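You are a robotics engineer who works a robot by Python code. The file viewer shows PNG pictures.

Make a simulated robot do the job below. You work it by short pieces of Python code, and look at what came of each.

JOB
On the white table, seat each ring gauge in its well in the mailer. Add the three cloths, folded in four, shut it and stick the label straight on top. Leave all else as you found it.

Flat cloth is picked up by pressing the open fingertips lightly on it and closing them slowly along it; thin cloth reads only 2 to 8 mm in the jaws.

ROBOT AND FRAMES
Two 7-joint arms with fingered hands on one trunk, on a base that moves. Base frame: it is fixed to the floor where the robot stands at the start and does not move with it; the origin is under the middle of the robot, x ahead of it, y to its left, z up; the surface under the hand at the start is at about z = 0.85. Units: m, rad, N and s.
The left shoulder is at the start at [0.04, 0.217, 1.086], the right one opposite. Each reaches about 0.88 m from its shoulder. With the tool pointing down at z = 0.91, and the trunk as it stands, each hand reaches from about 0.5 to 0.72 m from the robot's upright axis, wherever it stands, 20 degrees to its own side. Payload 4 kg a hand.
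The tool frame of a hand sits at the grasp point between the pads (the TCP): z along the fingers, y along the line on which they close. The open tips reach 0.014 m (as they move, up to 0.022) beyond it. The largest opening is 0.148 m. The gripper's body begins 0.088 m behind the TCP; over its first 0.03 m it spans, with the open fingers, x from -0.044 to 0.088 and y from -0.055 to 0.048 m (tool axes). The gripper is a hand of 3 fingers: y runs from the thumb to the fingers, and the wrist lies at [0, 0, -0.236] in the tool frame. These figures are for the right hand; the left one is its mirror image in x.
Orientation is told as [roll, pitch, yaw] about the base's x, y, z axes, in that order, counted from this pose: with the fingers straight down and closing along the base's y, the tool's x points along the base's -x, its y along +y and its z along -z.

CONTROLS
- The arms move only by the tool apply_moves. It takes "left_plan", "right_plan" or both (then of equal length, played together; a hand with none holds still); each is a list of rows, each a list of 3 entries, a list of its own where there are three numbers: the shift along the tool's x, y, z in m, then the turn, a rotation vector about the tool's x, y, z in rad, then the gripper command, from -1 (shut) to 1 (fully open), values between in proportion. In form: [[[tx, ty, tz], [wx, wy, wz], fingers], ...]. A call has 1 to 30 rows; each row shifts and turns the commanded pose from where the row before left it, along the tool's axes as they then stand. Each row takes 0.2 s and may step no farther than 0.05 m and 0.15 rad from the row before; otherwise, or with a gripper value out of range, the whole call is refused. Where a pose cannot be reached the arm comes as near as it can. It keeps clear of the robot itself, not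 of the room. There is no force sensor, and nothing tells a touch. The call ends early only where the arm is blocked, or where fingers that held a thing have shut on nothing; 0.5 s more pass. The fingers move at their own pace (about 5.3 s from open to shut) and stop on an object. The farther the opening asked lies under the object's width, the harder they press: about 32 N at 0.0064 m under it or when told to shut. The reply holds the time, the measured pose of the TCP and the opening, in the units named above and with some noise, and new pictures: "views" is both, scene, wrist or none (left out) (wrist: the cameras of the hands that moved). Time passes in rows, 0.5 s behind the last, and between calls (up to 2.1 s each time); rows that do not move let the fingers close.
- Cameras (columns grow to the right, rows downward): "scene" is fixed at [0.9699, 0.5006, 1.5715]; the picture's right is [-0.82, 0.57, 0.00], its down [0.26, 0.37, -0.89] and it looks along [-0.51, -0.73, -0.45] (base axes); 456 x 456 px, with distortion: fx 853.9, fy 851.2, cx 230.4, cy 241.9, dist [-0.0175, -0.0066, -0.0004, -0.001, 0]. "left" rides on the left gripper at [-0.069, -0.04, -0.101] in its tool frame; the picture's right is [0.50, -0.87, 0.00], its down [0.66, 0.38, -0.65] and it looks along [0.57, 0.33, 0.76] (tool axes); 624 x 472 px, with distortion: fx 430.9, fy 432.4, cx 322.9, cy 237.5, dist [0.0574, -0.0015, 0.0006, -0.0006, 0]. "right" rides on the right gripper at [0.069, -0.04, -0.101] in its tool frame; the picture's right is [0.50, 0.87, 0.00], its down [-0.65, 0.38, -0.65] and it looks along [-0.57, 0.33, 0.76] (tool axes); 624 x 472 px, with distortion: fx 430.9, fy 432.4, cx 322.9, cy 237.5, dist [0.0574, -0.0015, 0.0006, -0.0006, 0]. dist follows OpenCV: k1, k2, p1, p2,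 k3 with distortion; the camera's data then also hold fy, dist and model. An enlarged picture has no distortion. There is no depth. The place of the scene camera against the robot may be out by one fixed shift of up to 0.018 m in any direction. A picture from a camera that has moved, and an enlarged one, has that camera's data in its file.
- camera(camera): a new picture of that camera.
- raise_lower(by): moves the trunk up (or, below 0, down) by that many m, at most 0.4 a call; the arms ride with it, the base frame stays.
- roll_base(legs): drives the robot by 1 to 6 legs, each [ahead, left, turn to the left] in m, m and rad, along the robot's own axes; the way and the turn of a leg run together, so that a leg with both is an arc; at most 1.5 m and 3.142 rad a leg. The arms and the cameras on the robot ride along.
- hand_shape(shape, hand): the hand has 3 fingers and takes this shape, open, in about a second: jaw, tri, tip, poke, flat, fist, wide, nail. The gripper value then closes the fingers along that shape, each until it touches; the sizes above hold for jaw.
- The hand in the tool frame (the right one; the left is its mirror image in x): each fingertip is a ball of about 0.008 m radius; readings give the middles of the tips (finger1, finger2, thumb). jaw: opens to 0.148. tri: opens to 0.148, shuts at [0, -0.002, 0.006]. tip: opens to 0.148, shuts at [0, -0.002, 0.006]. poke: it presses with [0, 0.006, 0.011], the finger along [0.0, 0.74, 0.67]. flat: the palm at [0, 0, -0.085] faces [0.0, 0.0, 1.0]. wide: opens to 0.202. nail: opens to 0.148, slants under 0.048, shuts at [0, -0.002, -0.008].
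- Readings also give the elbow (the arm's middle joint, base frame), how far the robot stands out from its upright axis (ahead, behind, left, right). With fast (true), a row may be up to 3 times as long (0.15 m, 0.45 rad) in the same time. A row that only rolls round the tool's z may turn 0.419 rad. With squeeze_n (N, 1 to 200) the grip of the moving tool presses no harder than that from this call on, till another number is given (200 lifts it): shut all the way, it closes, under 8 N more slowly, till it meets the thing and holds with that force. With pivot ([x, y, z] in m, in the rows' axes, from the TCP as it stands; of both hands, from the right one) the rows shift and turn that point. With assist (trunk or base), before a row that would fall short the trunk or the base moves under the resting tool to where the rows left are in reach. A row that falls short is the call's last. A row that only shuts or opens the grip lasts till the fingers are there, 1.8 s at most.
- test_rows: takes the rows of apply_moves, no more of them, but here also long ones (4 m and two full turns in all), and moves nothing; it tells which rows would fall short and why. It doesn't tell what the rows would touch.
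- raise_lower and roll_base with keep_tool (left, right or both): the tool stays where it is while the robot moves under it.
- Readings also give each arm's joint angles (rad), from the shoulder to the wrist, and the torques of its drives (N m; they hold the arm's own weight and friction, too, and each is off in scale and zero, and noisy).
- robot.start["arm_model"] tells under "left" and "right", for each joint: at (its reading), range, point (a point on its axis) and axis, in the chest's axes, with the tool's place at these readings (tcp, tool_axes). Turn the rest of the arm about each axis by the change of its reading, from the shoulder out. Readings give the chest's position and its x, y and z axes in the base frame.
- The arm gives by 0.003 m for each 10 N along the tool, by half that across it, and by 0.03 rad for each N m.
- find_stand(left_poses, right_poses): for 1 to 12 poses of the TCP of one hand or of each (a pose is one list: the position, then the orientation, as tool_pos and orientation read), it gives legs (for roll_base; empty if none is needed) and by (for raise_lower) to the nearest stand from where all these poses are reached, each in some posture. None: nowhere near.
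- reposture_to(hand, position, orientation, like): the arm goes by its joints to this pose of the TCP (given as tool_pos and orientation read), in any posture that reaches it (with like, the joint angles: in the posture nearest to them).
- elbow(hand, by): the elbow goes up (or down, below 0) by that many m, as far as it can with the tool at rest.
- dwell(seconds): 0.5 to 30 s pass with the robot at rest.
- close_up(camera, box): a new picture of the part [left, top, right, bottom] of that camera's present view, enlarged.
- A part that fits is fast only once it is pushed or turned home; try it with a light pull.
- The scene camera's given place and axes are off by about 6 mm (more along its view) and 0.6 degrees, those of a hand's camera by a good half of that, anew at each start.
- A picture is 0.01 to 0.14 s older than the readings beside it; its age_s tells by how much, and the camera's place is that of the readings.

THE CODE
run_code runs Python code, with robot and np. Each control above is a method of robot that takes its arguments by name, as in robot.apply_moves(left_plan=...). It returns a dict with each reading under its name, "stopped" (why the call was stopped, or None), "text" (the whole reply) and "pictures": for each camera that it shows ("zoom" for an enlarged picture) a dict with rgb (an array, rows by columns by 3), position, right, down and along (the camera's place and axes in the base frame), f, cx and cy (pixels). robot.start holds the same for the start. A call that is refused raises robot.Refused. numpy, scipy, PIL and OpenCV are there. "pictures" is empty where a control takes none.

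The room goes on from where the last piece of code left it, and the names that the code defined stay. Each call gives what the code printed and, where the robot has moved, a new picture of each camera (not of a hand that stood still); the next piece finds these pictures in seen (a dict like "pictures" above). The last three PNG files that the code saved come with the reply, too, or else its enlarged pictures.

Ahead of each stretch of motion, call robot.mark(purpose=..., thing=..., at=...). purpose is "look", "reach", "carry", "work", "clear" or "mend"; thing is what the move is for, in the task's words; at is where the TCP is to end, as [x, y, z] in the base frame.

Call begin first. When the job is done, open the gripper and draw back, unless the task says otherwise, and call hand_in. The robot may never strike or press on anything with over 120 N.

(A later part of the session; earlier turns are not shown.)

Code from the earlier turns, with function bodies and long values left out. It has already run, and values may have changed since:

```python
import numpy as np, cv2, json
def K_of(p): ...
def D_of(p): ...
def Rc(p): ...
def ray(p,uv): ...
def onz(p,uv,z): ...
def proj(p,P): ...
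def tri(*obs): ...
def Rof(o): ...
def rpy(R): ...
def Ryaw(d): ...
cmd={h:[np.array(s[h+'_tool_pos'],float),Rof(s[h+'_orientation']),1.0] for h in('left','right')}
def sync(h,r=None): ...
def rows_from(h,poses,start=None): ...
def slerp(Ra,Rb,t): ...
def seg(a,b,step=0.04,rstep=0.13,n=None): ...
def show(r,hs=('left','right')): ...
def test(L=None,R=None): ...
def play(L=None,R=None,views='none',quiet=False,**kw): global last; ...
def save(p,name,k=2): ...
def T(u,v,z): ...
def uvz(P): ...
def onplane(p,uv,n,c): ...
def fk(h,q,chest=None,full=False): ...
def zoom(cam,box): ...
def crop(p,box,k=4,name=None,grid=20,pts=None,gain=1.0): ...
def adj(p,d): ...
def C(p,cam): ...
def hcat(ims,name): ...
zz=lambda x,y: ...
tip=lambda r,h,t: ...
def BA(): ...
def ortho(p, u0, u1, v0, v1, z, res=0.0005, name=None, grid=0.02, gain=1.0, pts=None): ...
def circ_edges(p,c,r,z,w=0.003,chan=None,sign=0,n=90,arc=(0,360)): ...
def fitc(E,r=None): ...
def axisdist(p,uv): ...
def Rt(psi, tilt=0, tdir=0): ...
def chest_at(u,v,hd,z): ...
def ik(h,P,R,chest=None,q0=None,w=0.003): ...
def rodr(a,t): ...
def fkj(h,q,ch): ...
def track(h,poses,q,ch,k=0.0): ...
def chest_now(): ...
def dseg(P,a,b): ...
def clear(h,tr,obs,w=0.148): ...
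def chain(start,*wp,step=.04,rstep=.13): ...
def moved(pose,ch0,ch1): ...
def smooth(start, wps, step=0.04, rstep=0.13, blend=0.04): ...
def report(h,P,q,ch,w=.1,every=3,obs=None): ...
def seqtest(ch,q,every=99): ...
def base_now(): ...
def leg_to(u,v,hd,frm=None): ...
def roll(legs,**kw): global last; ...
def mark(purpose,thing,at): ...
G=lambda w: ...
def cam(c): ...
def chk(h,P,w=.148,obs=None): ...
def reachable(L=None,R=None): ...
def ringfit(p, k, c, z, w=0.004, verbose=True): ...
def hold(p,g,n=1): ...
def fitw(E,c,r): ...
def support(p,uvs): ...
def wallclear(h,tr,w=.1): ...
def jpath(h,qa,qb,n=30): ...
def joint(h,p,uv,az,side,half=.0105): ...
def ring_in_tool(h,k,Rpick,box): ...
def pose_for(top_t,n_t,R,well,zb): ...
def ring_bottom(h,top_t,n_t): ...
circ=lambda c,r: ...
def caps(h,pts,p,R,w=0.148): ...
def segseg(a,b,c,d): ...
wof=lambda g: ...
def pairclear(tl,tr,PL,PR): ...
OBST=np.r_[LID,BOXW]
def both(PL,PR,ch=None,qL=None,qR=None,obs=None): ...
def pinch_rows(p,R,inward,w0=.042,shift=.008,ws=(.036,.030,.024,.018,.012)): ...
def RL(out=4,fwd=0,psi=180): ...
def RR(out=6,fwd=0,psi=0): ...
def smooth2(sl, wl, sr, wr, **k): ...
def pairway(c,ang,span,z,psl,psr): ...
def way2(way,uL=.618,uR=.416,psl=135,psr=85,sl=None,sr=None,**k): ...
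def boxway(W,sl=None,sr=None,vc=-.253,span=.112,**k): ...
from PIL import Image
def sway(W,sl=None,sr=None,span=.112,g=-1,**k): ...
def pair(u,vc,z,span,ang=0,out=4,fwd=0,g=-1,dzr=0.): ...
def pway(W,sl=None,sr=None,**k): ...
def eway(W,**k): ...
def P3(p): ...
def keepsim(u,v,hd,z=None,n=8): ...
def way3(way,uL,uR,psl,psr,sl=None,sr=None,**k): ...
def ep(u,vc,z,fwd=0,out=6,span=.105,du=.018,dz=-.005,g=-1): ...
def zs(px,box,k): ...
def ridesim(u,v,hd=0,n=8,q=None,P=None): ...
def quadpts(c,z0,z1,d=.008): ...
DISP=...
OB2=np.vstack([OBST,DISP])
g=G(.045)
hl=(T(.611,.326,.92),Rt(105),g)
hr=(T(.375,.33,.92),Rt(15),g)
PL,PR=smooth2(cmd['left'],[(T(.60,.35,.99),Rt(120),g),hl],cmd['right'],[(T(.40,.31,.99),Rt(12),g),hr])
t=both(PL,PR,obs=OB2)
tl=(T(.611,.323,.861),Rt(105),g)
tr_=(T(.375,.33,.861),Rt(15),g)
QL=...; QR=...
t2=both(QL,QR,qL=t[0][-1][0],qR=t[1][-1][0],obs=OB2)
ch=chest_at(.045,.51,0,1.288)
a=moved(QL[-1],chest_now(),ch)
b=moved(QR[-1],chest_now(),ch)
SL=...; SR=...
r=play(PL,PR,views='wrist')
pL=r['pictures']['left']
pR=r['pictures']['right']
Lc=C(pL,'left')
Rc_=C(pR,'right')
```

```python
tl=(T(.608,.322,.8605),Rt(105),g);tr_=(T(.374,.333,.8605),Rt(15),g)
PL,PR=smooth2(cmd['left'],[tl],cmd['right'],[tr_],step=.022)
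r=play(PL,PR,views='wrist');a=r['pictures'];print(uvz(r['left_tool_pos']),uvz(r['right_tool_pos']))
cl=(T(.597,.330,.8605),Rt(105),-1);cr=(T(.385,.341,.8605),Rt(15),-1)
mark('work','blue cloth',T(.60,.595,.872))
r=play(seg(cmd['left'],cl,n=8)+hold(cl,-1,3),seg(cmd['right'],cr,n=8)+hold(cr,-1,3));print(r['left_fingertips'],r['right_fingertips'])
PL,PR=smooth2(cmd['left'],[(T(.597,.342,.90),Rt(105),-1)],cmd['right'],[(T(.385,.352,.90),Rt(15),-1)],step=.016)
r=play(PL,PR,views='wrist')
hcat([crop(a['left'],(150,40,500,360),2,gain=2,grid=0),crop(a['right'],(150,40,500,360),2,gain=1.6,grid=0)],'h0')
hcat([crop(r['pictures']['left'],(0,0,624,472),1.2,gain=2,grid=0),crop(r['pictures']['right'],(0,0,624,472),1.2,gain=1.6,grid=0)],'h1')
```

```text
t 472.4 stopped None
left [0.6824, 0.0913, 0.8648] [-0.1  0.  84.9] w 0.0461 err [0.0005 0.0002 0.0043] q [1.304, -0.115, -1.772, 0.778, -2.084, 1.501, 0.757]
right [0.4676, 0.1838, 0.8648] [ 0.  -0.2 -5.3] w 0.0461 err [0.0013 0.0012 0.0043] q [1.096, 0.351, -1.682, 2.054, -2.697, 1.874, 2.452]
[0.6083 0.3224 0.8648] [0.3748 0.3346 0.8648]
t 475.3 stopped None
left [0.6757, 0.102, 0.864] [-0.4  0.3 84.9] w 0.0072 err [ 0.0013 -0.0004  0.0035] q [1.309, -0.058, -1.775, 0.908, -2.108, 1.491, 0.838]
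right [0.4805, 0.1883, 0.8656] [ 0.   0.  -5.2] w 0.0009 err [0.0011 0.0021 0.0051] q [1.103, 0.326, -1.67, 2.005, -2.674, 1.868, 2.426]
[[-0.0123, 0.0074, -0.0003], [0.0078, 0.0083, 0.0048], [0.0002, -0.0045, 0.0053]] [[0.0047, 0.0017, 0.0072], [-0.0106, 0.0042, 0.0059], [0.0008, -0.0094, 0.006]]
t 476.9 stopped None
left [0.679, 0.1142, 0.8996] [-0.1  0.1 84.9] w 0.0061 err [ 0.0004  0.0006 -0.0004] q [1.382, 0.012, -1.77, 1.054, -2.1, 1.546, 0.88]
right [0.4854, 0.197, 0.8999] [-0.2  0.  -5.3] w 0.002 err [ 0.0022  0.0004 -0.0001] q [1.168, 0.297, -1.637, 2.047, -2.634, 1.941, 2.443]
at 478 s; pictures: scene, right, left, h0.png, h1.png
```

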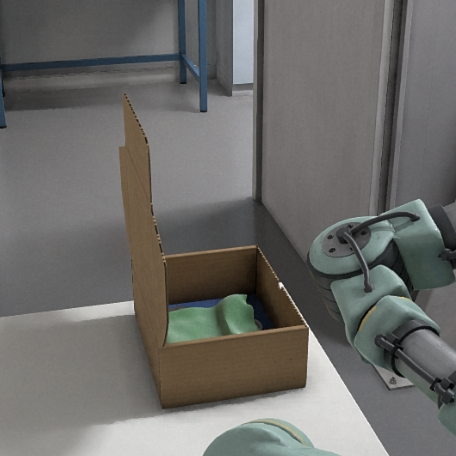

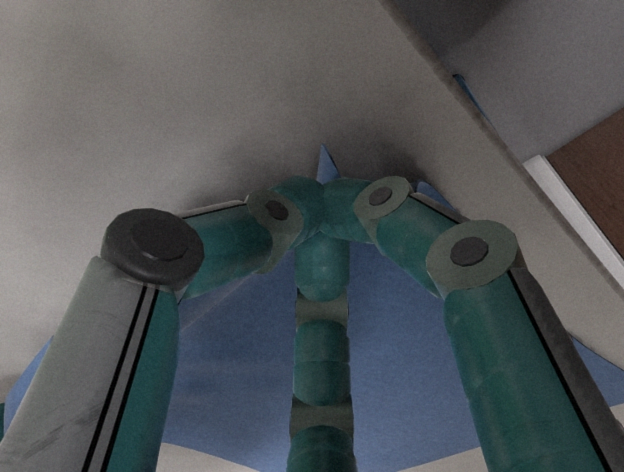

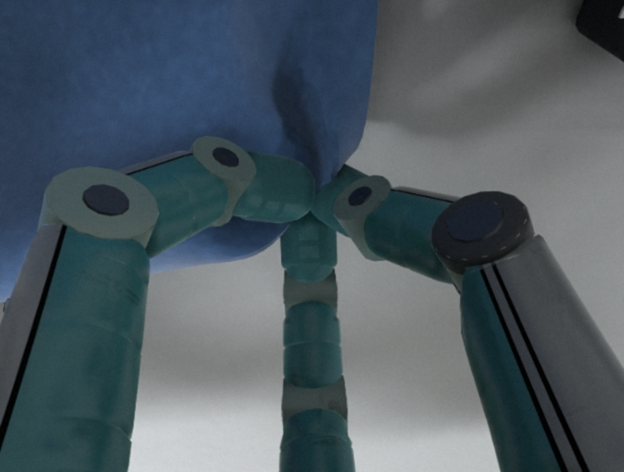

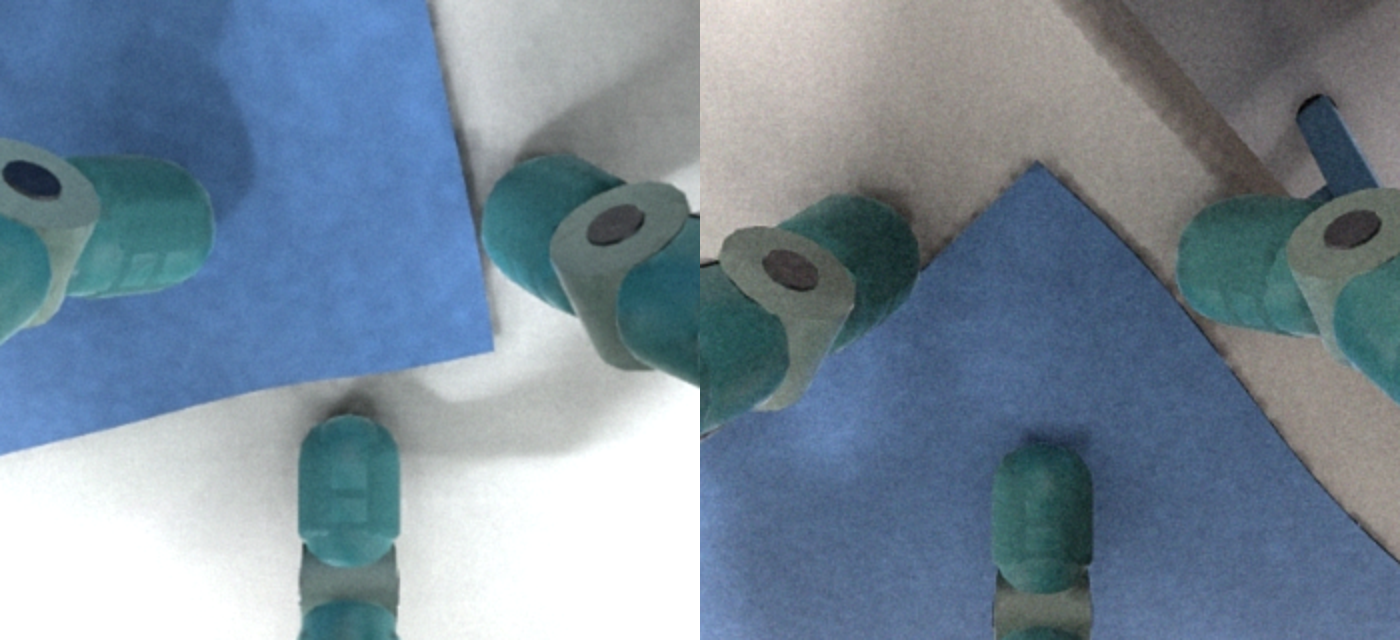

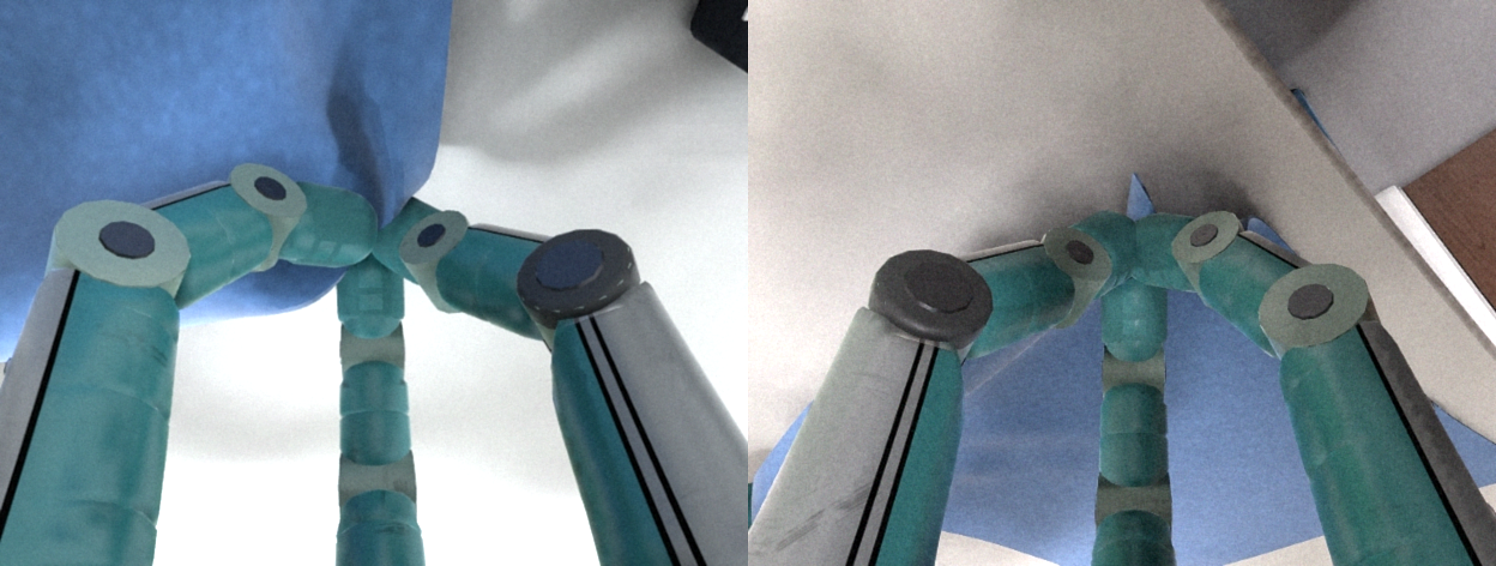

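```python
PL,PR=smooth2(cmd['left'],[(T(.595,.368,.942),Rt(105),-1),(T(.595,.40,.965),Rt(105),-1)],cmd['right'],[(T(.387,.376,.942),Rt(15),-1),(T(.387,.405,.965),Rt(15),-1)],step=.018,blend=.01)
both(PL,PR,obs=OB2)
r=play(PL,PR)
r=roll([leg_to(.039,.509,0)])
print(r['left_grip_width'],r['right_grip_width'])
PL,PR=smooth2(cmd['left'],[(T(.595,.57,.935),Rt(105,8,270),-1)],cmd['right'],[(T(.387,.573,.935),Rt(15,8,270),-1)],step=.018)
both(PL,PR,obs=OB2)
r=play(PL,PR,views='wrist')
pL=r['pictures']['left'];pR=r['pictures']['right'];Lc=C(pL,'left');Rc_=C(pR,'right')
hcat([ortho(Lc,.32,.68,.42,.70,.852,res=.0005,gain=1.6,grid=.02),ortho(Rc_,.32,.68,.42,.70,.852,res=.0005,gain=1.3,grid=.02)],'o1')
```

```text
left rows 6 err 0.0002 box (0.038, 'prox', 0) wall (0.245, 'prox', 0) q [ 1.51  0.18 -1.76  1.27 -2.06  1.63  0.87] elb [0.44 0.63 1.26]
right rows 6 err 0.0 box (0.156, 'elbow', 0) wall (0.413, 'elbow', 5) q [ 1.28  0.15 -1.55  2.   -2.53  2.05  2.46] elb [0.43 0.13 1.18]
pair (0.091, 'fore1', 'wrist', 0)
t 482.6 stopped None
left [0.6974, 0.1703, 0.9651] [-0.1  0.1 84.9] w 0.0061 err [0.0006 0.0016 0.0001] q [1.511, 0.201, -1.758, 1.306, -2.066, 1.623, 0.888]
right [0.505, 0.2472, 0.9651] [-0.2  0.1 -5.3] w 0.002 err [0.0015 0.0016 0.0001] q [1.283, 0.141, -1.555, 2.0, -2.536, 2.056, 2.466]
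t 485.4 stopped None base [0.0367 0.5094 0.    ] hd 0.0691982854527681 [0.2111, 0.465, -0.354] chest [0.0443 0.5097 1.2879]
left [0.5947 0.5403 0.9649] [ -0.1146   0.1146 104.9832]
right [0.3878 0.5457 0.9649] [-0.2292  0.1146 14.7996]
0.0061 0.002
left rows 3 err 0.0 box (0.113, 'fing', 0) wall (0.2, 'elbow', 2) q [ 1.41  0.33 -1.69  1.34 -2.04  1.49  0.84] elb [0.43 0.82 1.23]
right rows 3 err 0.0 box (0.281, 'fore1', 2) wall (0.414, 'elbow', 1) q [ 1.28 -0.01 -1.66  1.8  -2.54  2.08  2.43] elb [0.43 0.33 1.18]
pair (0.088, 'fore1', 'wrist', 2)
t 487.4 stopped None
left [0.7561, 0.3298, 0.9352] [ 2.1  7.7 84.9] w 0.0061 err [0.0003 0.0016 0.0002] q [1.414, 0.346, -1.691, 1.37, -2.046, 1.485, 0.855]
right [0.5612, 0.4038, 0.9349] [-7.5  2.  -5.6] w 0.002 err [-0.0006  0.0007 -0.0001] q [1.283, -0.014, -1.658, 1.812, -2.548, 2.089, 2.443]
at 488 s; pictures: scene, right, left, o1.png
```

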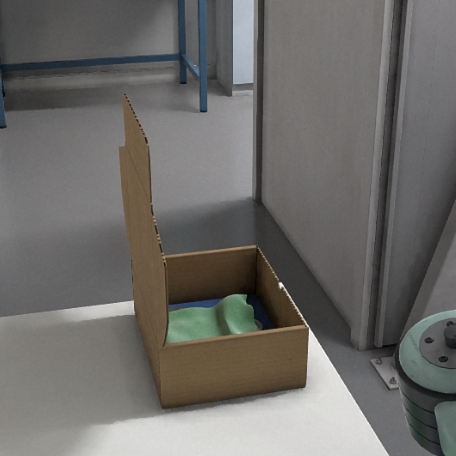

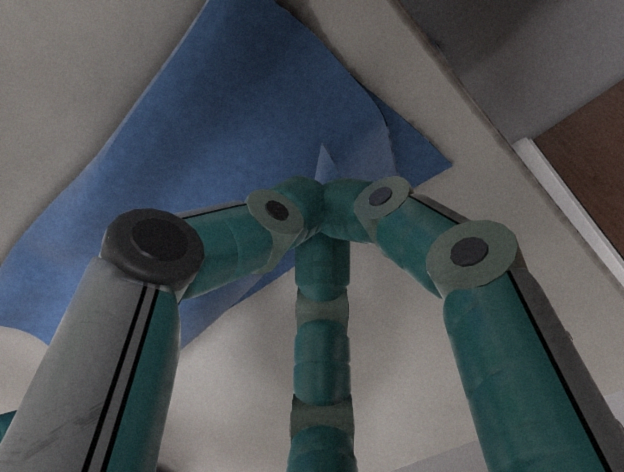

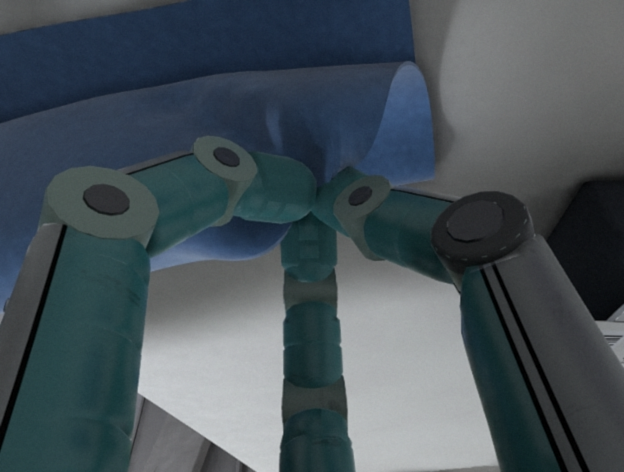

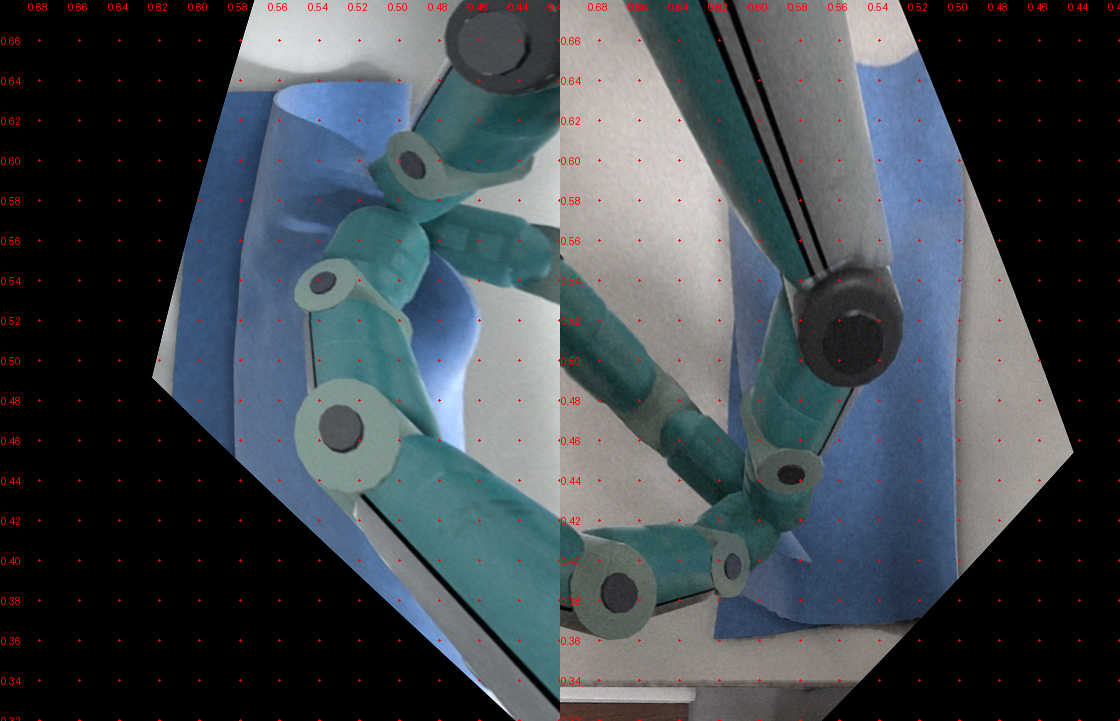

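```python
def nf(v,z,a,uL=.595,uR=.387,dv=.004,g=-1,pl=105,pr=15): return (T(uL,v,z),Rt(pl,a,270),g),(T(uR,v+dv,z),Rt(pr,a,270),g)
PL,PR=pway([nf(.52,.955,18),nf(.485,.955,28),nf(.51,.925,36),nf(.54,.897,40)],step=.018,rstep=.1,blend=.008)
both(PL,PR,obs=OB2);ok=reachable(PL,PR)
if ok:
    r=play(PL,PR,views='wrist')
    pL=r['pictures']['left'];pR=r['pictures']['right'];Lc=C(pL,'left');Rc_=C(pR,'right')
    hcat([ortho(Lc,.32,.68,.40,.68,.852,res=.0005,gain=1.6,grid=.02),ortho(Rc_,.32,.68,.40,.68,.852,res=.0005,gain=1.3,grid=.02)],'o1')
```

```text
left rows 11 err 0.0 box (0.074, 'fing', 5) wall (0.156, 'elbow', 10) q [ 1.07  0.45 -1.35  1.26 -1.73  1.15  0.51] elb [0.38 0.86 1.13]
right rows 11 err 0.0 box (0.269, 'prox', 5) wall (0.342, 'wrist', 10) q [ 1.34 -0.34 -2.04  1.33 -2.44  2.31  2.2 ] elb [0.4  0.44 1.2 ]
pair (0.043, 'fore1', 'wrist', 10)
t 490.7 stopped None
left [0.7455, 0.3021, 0.897] [12.3 38.3 88.9] w 0.0061 err [0.0001 0.0021 0.    ] q [1.072, 0.469, -1.349, 1.283, -1.731, 1.145, 0.524]
right [0.5516, 0.3771, 0.8968] [-39.    9.5  -8.5] w 0.002 err [-0.0001  0.0012 -0.0002] q [1.342, -0.344, -2.047, 1.342, -2.426, 2.306, 2.22]
at 491 s; pictures: scene, right, left, o1.png
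```

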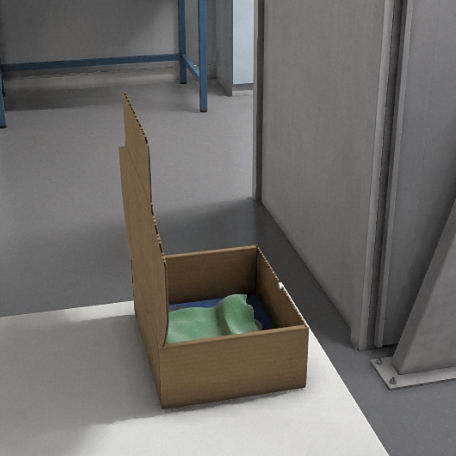

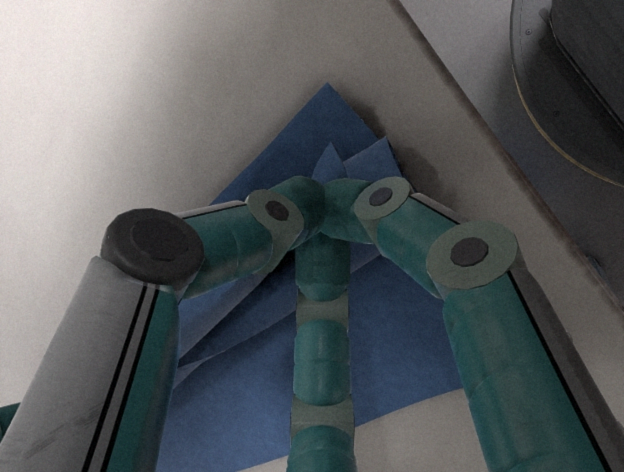

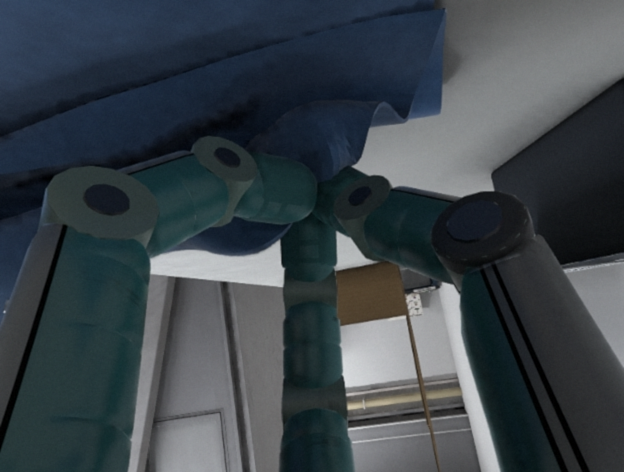

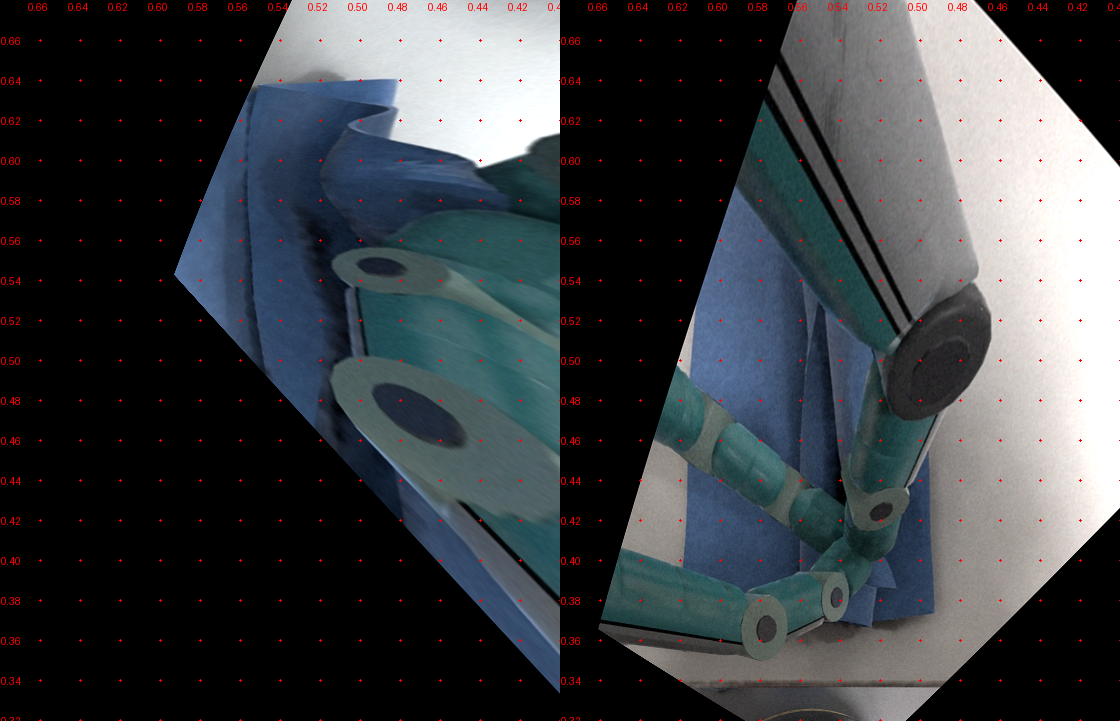

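```python
mark('mend','blue cloth',T(.595,.547,.90))
PL,PR=pway([nf(.53,.97,40),nf(.49,1.012,40),nf(.42,.997,40),nf(.365,.945,40)],step=.022,blend=.012)
both(PL,PR,obs=OB2);ok=reachable(PL,PR)
if ok:
    r=play(PL,PR,views='wrist')
    pL=r['pictures']['left'];pR=r['pictures']['right'];Lc=C(pL,'left');Rc_=C(pR,'right')
    hcat([ortho(Rc_,.32,.68,.34,.68,.852,res=.0005,gain=1.3,grid=.02)],'o1')
```

```text
left rows 15 err 0.0 box (0.041, 'fing', 14) wall (0.146, 'elbow', 3) q [ 1.18  0.08 -1.39  1.1  -1.85  1.12  0.79] elb [0.42 0.73 1.15]
right rows 15 err 0.0 box (0.236, 'prox', 14) wall (0.343, 'wrist', 0) q [ 1.48  0.14 -2.04  1.97 -2.49  2.32  2.35] elb [0.44 0.27 1.24]
pair (0.046, 'fore1', 'wrist', 0)
t 494.9 stopped None
left [0.6848, 0.1359, 0.9456] [12.2 38.2 88.9] w 0.0061 err [ 0.0001 -0.      0.0006] q [1.182, 0.103, -1.395, 1.136, -1.852, 1.121, 0.815]
right [0.4901, 0.2117, 0.9447] [-38.9   9.5  -8.5] w 0.002 err [-0.0009 -0.0001 -0.0003] q [1.492, 0.127, -2.047, 1.979, -2.466, 2.299, 2.381]
at 496 s; pictures: scene, right, left, o1.png
```

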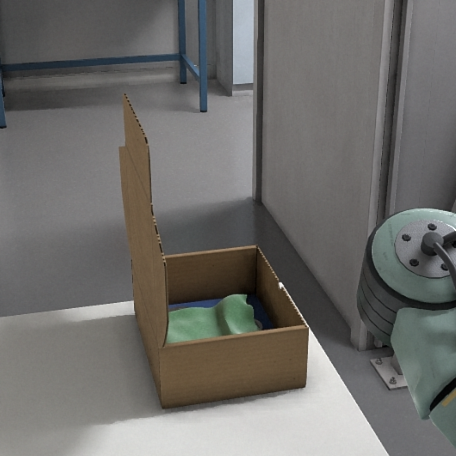

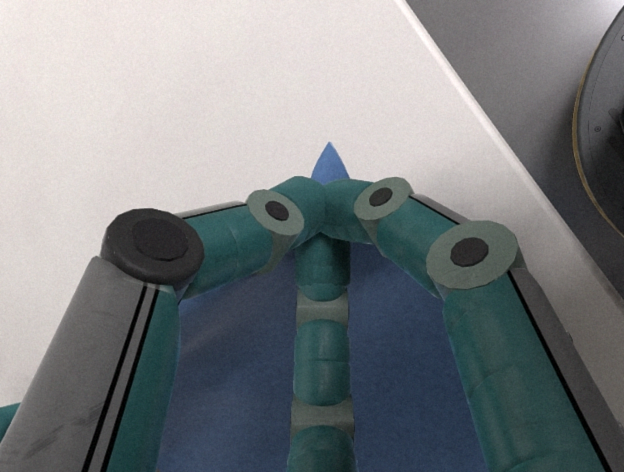

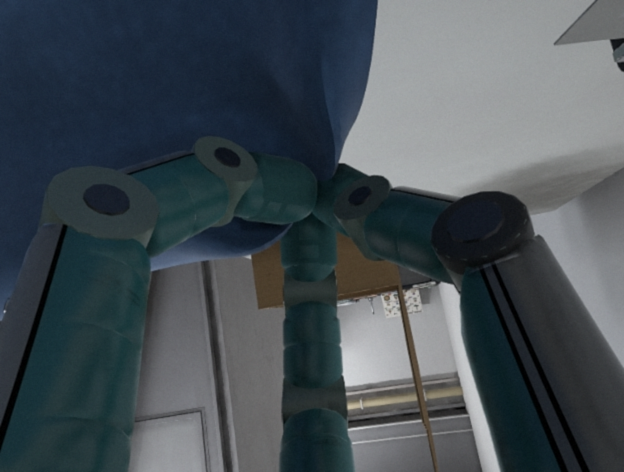

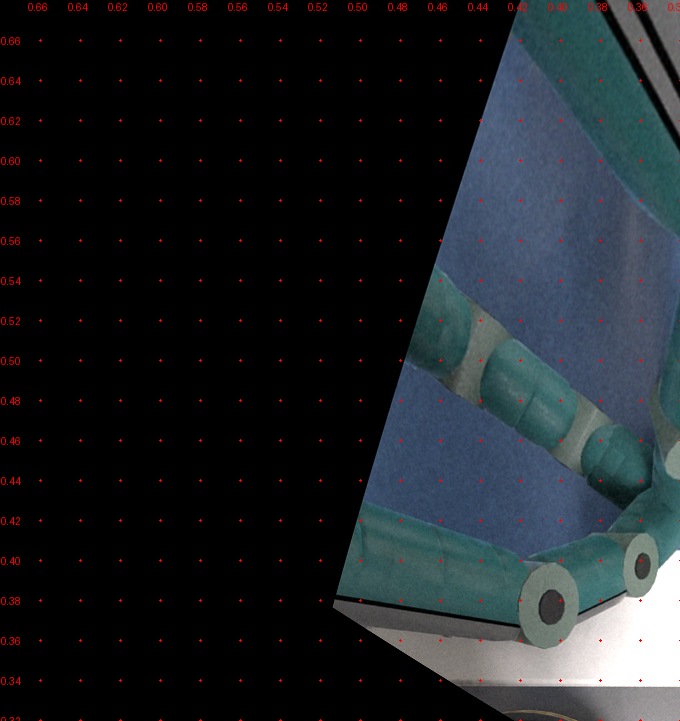

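```python
mark('work','blue cloth',T(.595,.545,.90))
PL,PR=pway([nf(.41,.975,40),nf(.46,.983,40),nf(.515,.957,40)],step=.022,blend=.012)
r=play(PL,PR,views='wrist')
pL=r['pictures']['left'];pR=r['pictures']['right'];Lc=C(pL,'left');Rc_=C(pR,'right')
hcat([ortho(Lc,.32,.68,.40,.68,.852,res=.0005,gain=1.6,grid=.02),ortho(Rc_,.32,.68,.40,.68,.852,res=.0005,gain=1.3,grid=.02)],'o1')
```

```text
t 499.6 stopped None
left [0.7374, 0.2782, 0.9572] [12.3 38.3 88.9] w 0.0061 err [0.0007 0.0016 0.0002] q [1.175, 0.461, -1.36, 1.382, -1.758, 1.19, 0.67]
right [0.5425, 0.3536, 0.957] [-39.    9.5  -8.5] w 0.002 err [-0.0005  0.0011  0.    ] q [1.492, -0.262, -1.986, 1.555, -2.342, 2.347, 2.274]
at 500 s; pictures: scene, right, left, o1.png
```

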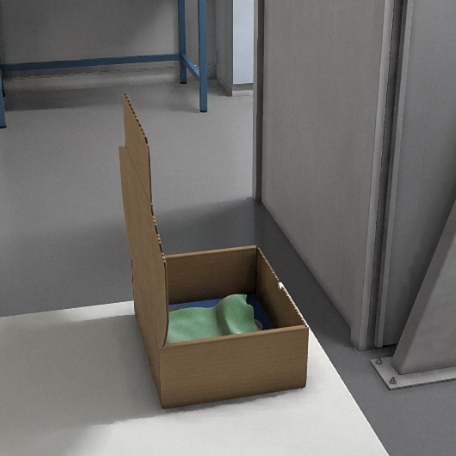

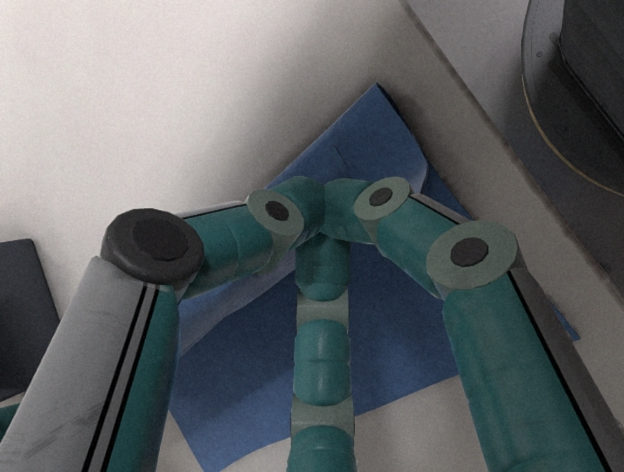

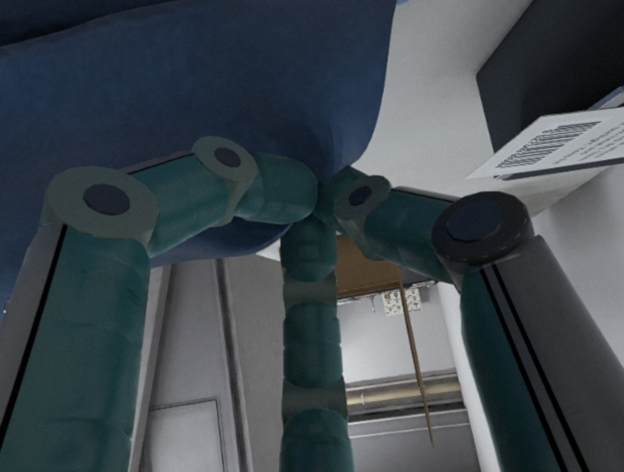

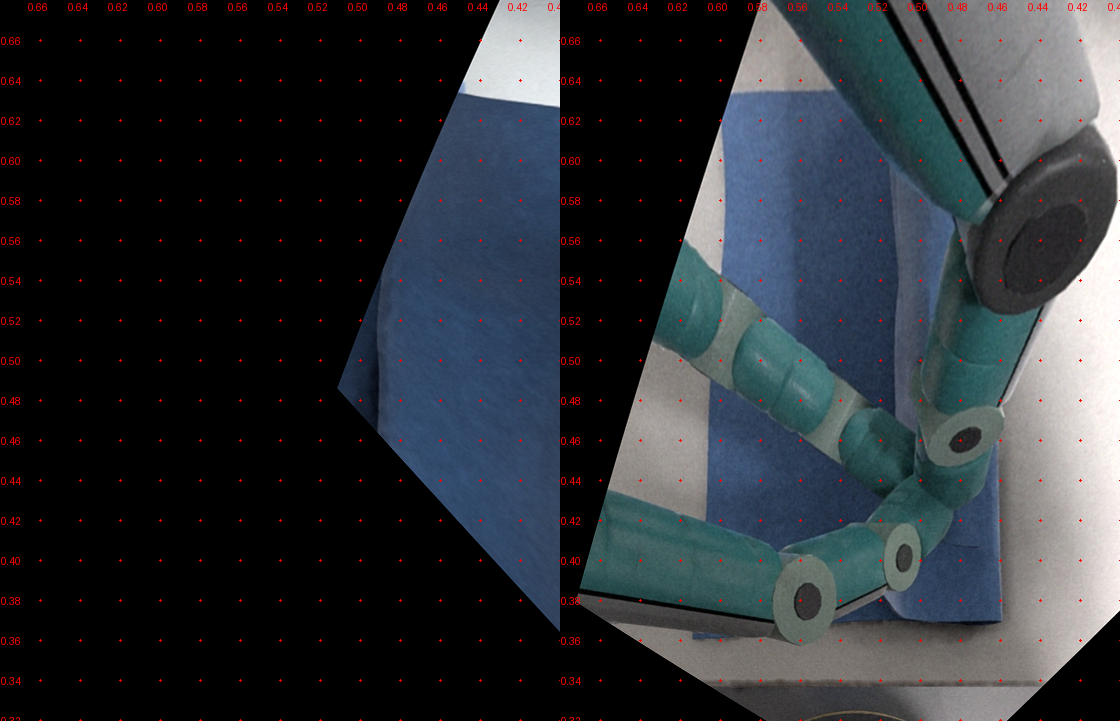

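```python
PL,PR=pway([nf(.54,.925,40,dv=.01),nf(.543,.897,39,dv=.01)],step=.018,blend=.008)
g=G(.032)
a=(PL[-1][0],PL[-1][1],g);b=(PR[-1][0],PR[-1][1],g)
QL,QR=pway([nf(.57,.886,30,dv=.01,g=g,uL=.60,uR=.383),nf(.60,.884,22,dv=.01,g=g,uL=.604,uR=.379),nf(.61,.93,14,dv=.0,g=g,uL=.604,uR=.385)],sl=a,sr=b,step=.018,rstep=.1,blend=.008)
t=both(PL+QL,PR+QR,obs=OB2);ok=reachable(PL+QL,PR+QR);print(min(x[0][1] for x in t[1]))
if ok:
    r=play(PL,PR,views='wrist');p0=r['pictures']
    mark('clear','blue cloth',QL[-1][0])
    r=play([a,a]+QL,[b,b]+QR,views='wrist')
    pL=r['pictures']['left'];pR=r['pictures']['right'];Lc=C(pL,'left');Rc_=C(pR,'right')
    hcat([crop(p0['left'],(0,0,624,472),1,gain=2,grid=0),crop(p0['right'],(0,0,624,472),1,gain=1.6,grid=0)],'h0')
    hcat([ortho(Lc,.32,.68,.40,.68,.854,res=.0005,gain=1.6,grid=.02),ortho(Rc_,.32,.68,.40,.68,.854,res=.0005,gain=1.3,grid=.02)],'o1')
```

```text
left rows 12 err 0.0 box (0.09, 'fing', 0) wall (0.148, 'elbow', 2) q [ 1.36  0.45 -1.62  1.34 -1.98  1.42  0.72] elb [0.41 0.86 1.21]
right rows 12 err 0.0 box (0.281, 'prox', 0) wall (0.336, 'wrist', 4) q [ 1.33 -0.18 -1.74  1.6  -2.46  2.08  2.42] elb [0.42 0.39 1.2 ]
pair (0.039, 'fore1', 'wrist', 4)
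-0.3563702567873685
t 502.0 stopped None
left [0.7465, 0.3034, 0.8967] [11.6 37.5 88.5] w 0.0061 err [ 0.0001  0.0006 -0.0003] q [1.086, 0.471, -1.368, 1.288, -1.737, 1.141, 0.539]
right [0.5545, 0.3853, 0.8971] [-38.    9.2  -8.5] w 0.002 err [-0.0003  0.0009  0.0001] q [1.356, -0.363, -2.056, 1.325, -2.377, 2.26, 2.246]
t 505.2 stopped None
left [0.7779, 0.3634, 0.9299] [ 3.6 13.6 85.1] w 0.0316 err [-0.0002  0.0008 -0.0001] q [1.36, 0.469, -1.62, 1.374, -1.983, 1.415, 0.737]
right [0.5721, 0.4386, 0.93] [-13.3   3.6  -5.6] w 0.0322 err [-0.0006  0.0001  0.    ] q [1.342, -0.188, -1.752, 1.606, -2.442, 2.066, 2.44]
at 505 s; pictures: scene, right, left, h0.png, o1.png
```

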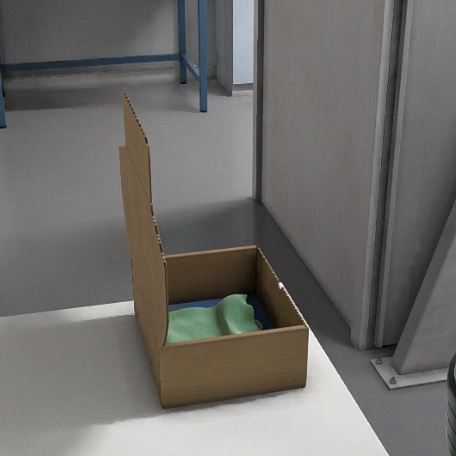

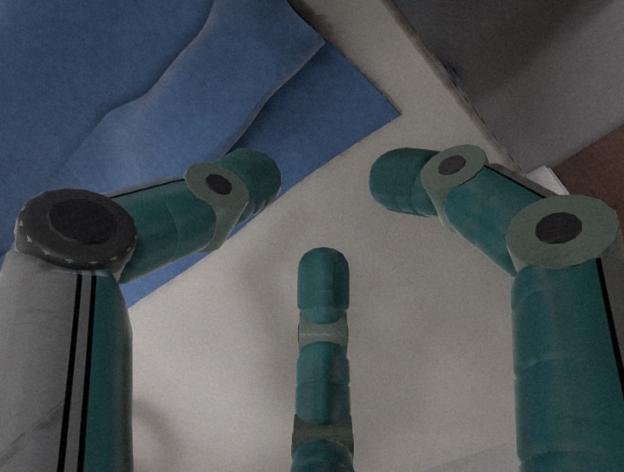

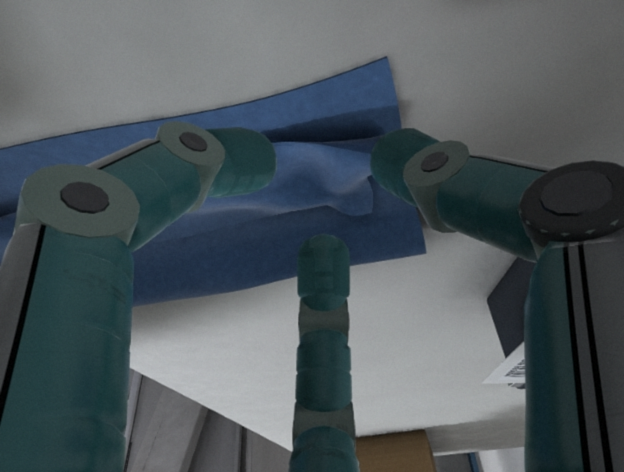

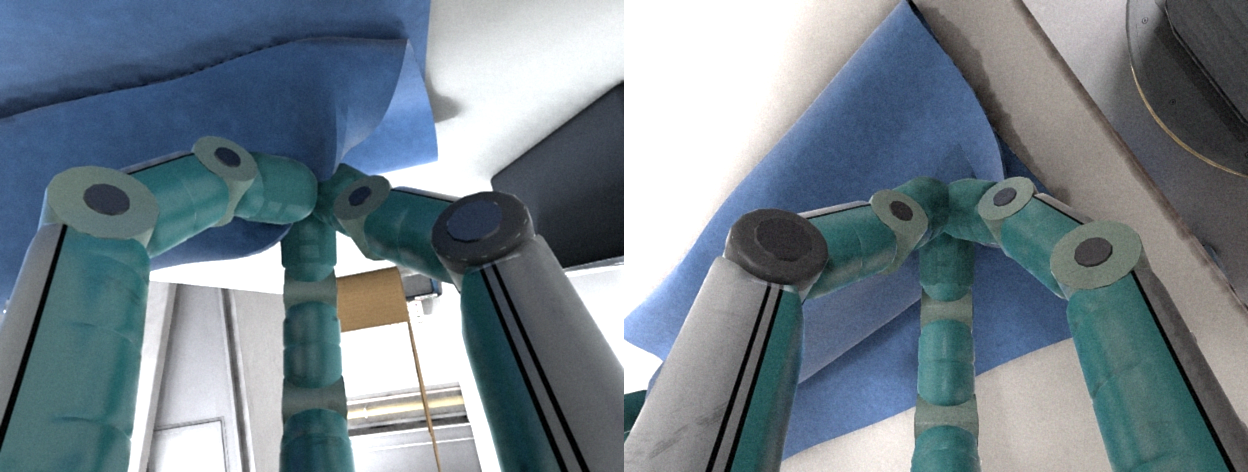

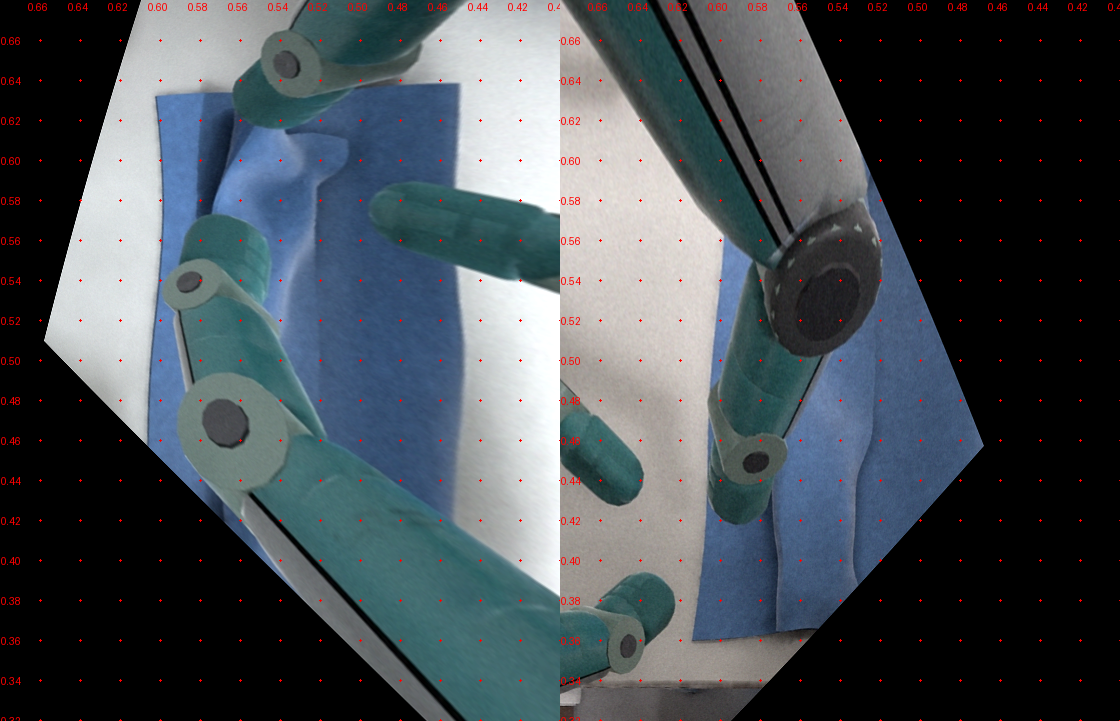

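```python
zl=zoom('left',[200,40,440,280]);Image.fromarray(np.clip(zl['rgb']*2.6,0,255).astype(np.uint8)).resize((1000,1000)).save('z1.png')
zr=zoom('right',[40,0,400,270]);Image.fromarray(np.clip(zr['rgb']*2.2,0,255).astype(np.uint8)).resize((1200,900)).save('z2.png')
```

```text
at 505 s; pictures: z1.png, z2.png
```

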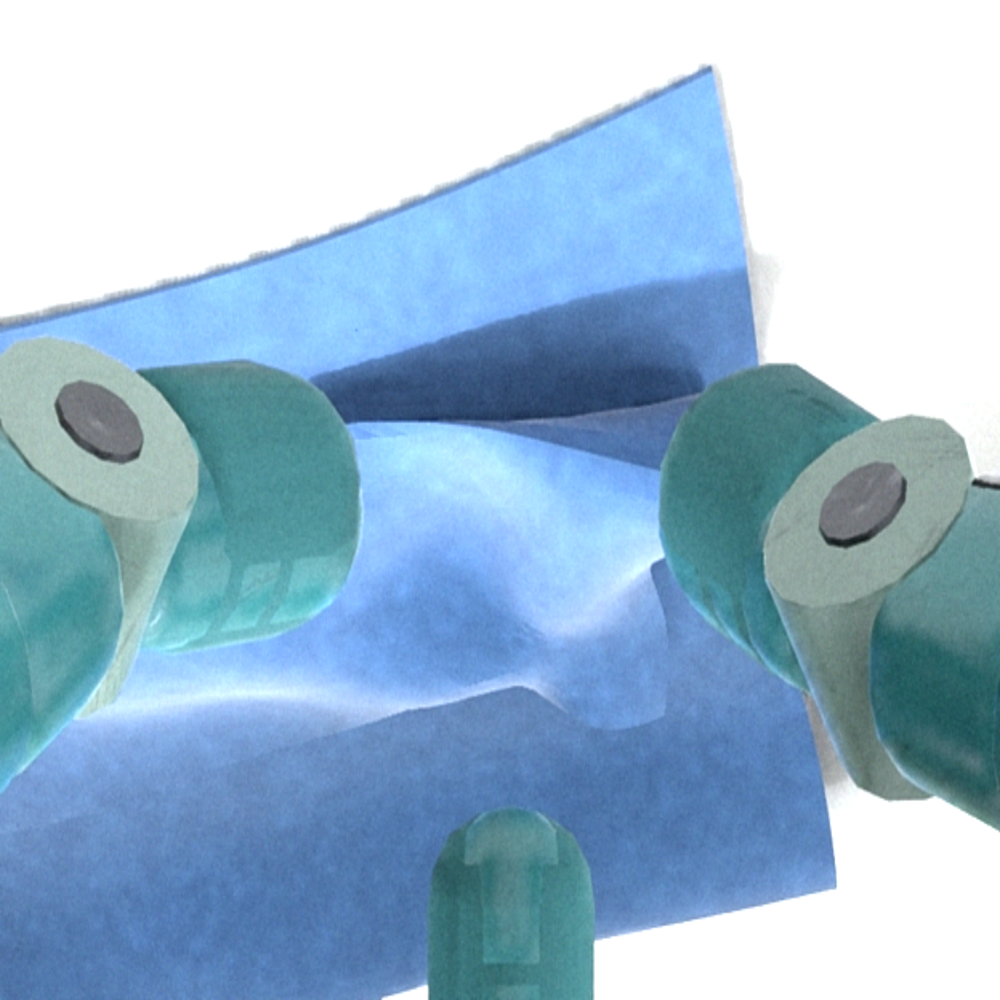

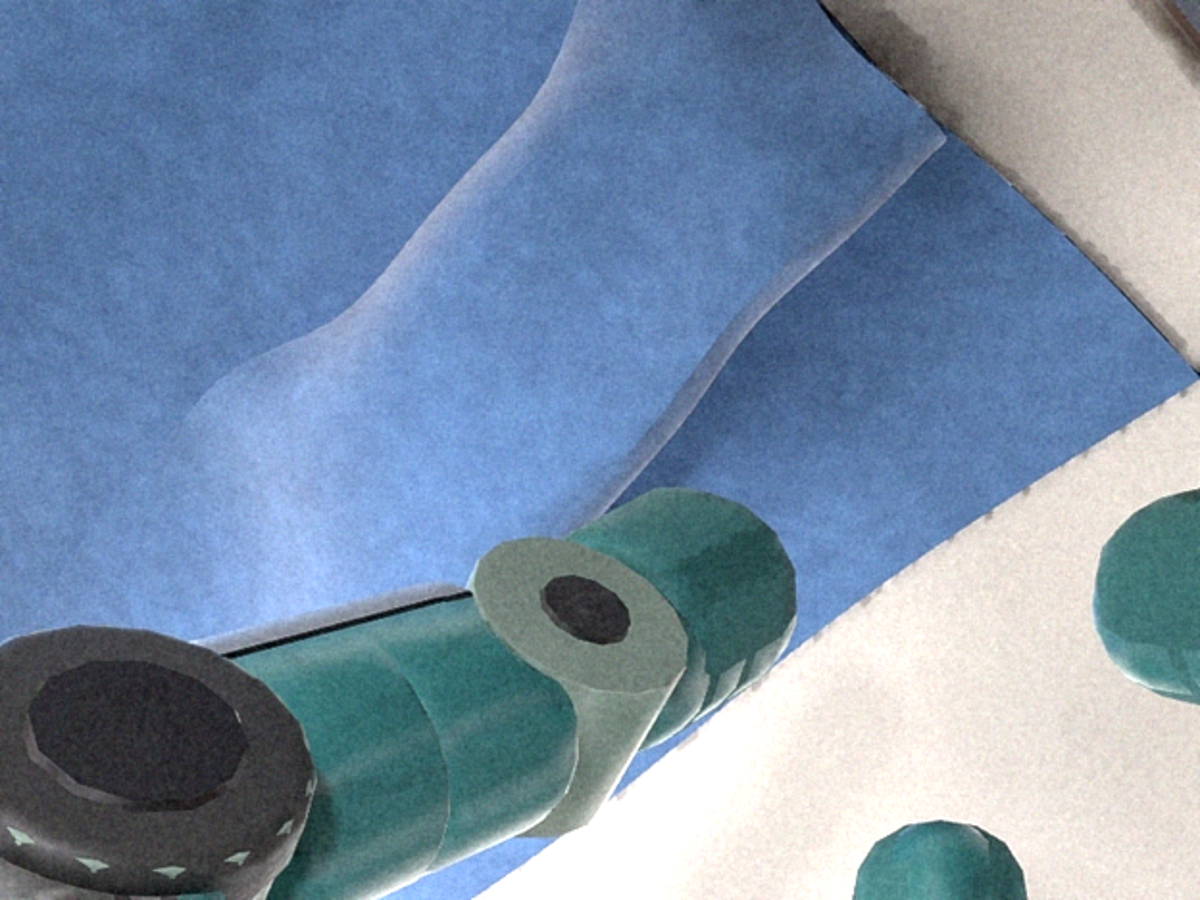

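```python
g=G(.032)
def st(vl,vr,z,uL=.598,uR=.392,a=20): return (T(uL,vl-.0205,z),Rt(60,a,270),g),(T(uR,vr-.0205,z),Rt(60,a,270),g)
W=[st(.535,.545,.905),st(.530,.540,.8725)]
PL,PR=pway(W,step=.025,blend=.012)
W2=[st(.606,.616,.8715,uL=.603,uR=.388),st(.622,.63,.871,uL=.604,uR=.387),st(.635,.635,.93,uL=.60,uR=.39,a=12)]
QL,QR=pway(W2,sl=PL[-1],sr=PR[-1],step=.012,blend=.006)
t=both(PL+QL,PR+QR,obs=OB2);ok=reachable(PL+QL,PR+QR);print(min(x[0][1] for x in t[1]))
if ok:
    mark('mend','blue cloth',QL[-1][0])
    r=play(PL,PR,views='wrist');p0=r['pictures'];print(uvz(r['left_tool_pos']),uvz(r['right_tool_pos']))
    hcat([crop(p0['left'],(0,0,624,472),1.2,gain=2,grid=0),crop(p0['right'],(0,0,624,472),1.2,gain=1.6,grid=0)],'h0')
```

```text
left rows 24 err 0.0002 box (0.043, 'prox', 8) wall (0.157, 'elbow', 20) q [ 1.41  0.45 -1.72  1.36 -1.93  1.38 -0.02] elb [0.42 0.86 1.23]
right rows 24 err 0.0001 box (0.236, 'prox', 8) wall (0.349, 'wrist', 17) q [ 1.42 -0.19 -1.83  1.59 -2.28  1.88  1.74] elb [0.43 0.39 1.23]
pair (0.06, 'fore1', 'wrist', 16)
-0.28953262589099277
t 507.4 stopped None
left [0.7382, 0.2707, 0.8737] [-10.3  17.1  38.3] w 0.0319 err [0.0006 0.0003 0.0012] q [1.257, 0.267, -1.648, 1.204, -1.922, 1.215, 0.037]
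right [0.5474, 0.3512, 0.8741] [-10.2  17.2  38.2] w 0.0322 err [-0.0005 -0.      0.0016] q [1.372, -0.063, -1.988, 1.702, -2.34, 1.869, 1.768]
[0.5984 0.51   0.8737] [0.3916 0.5193 0.8741]
at 508 s; pictures: scene, right, left, h0.png
```

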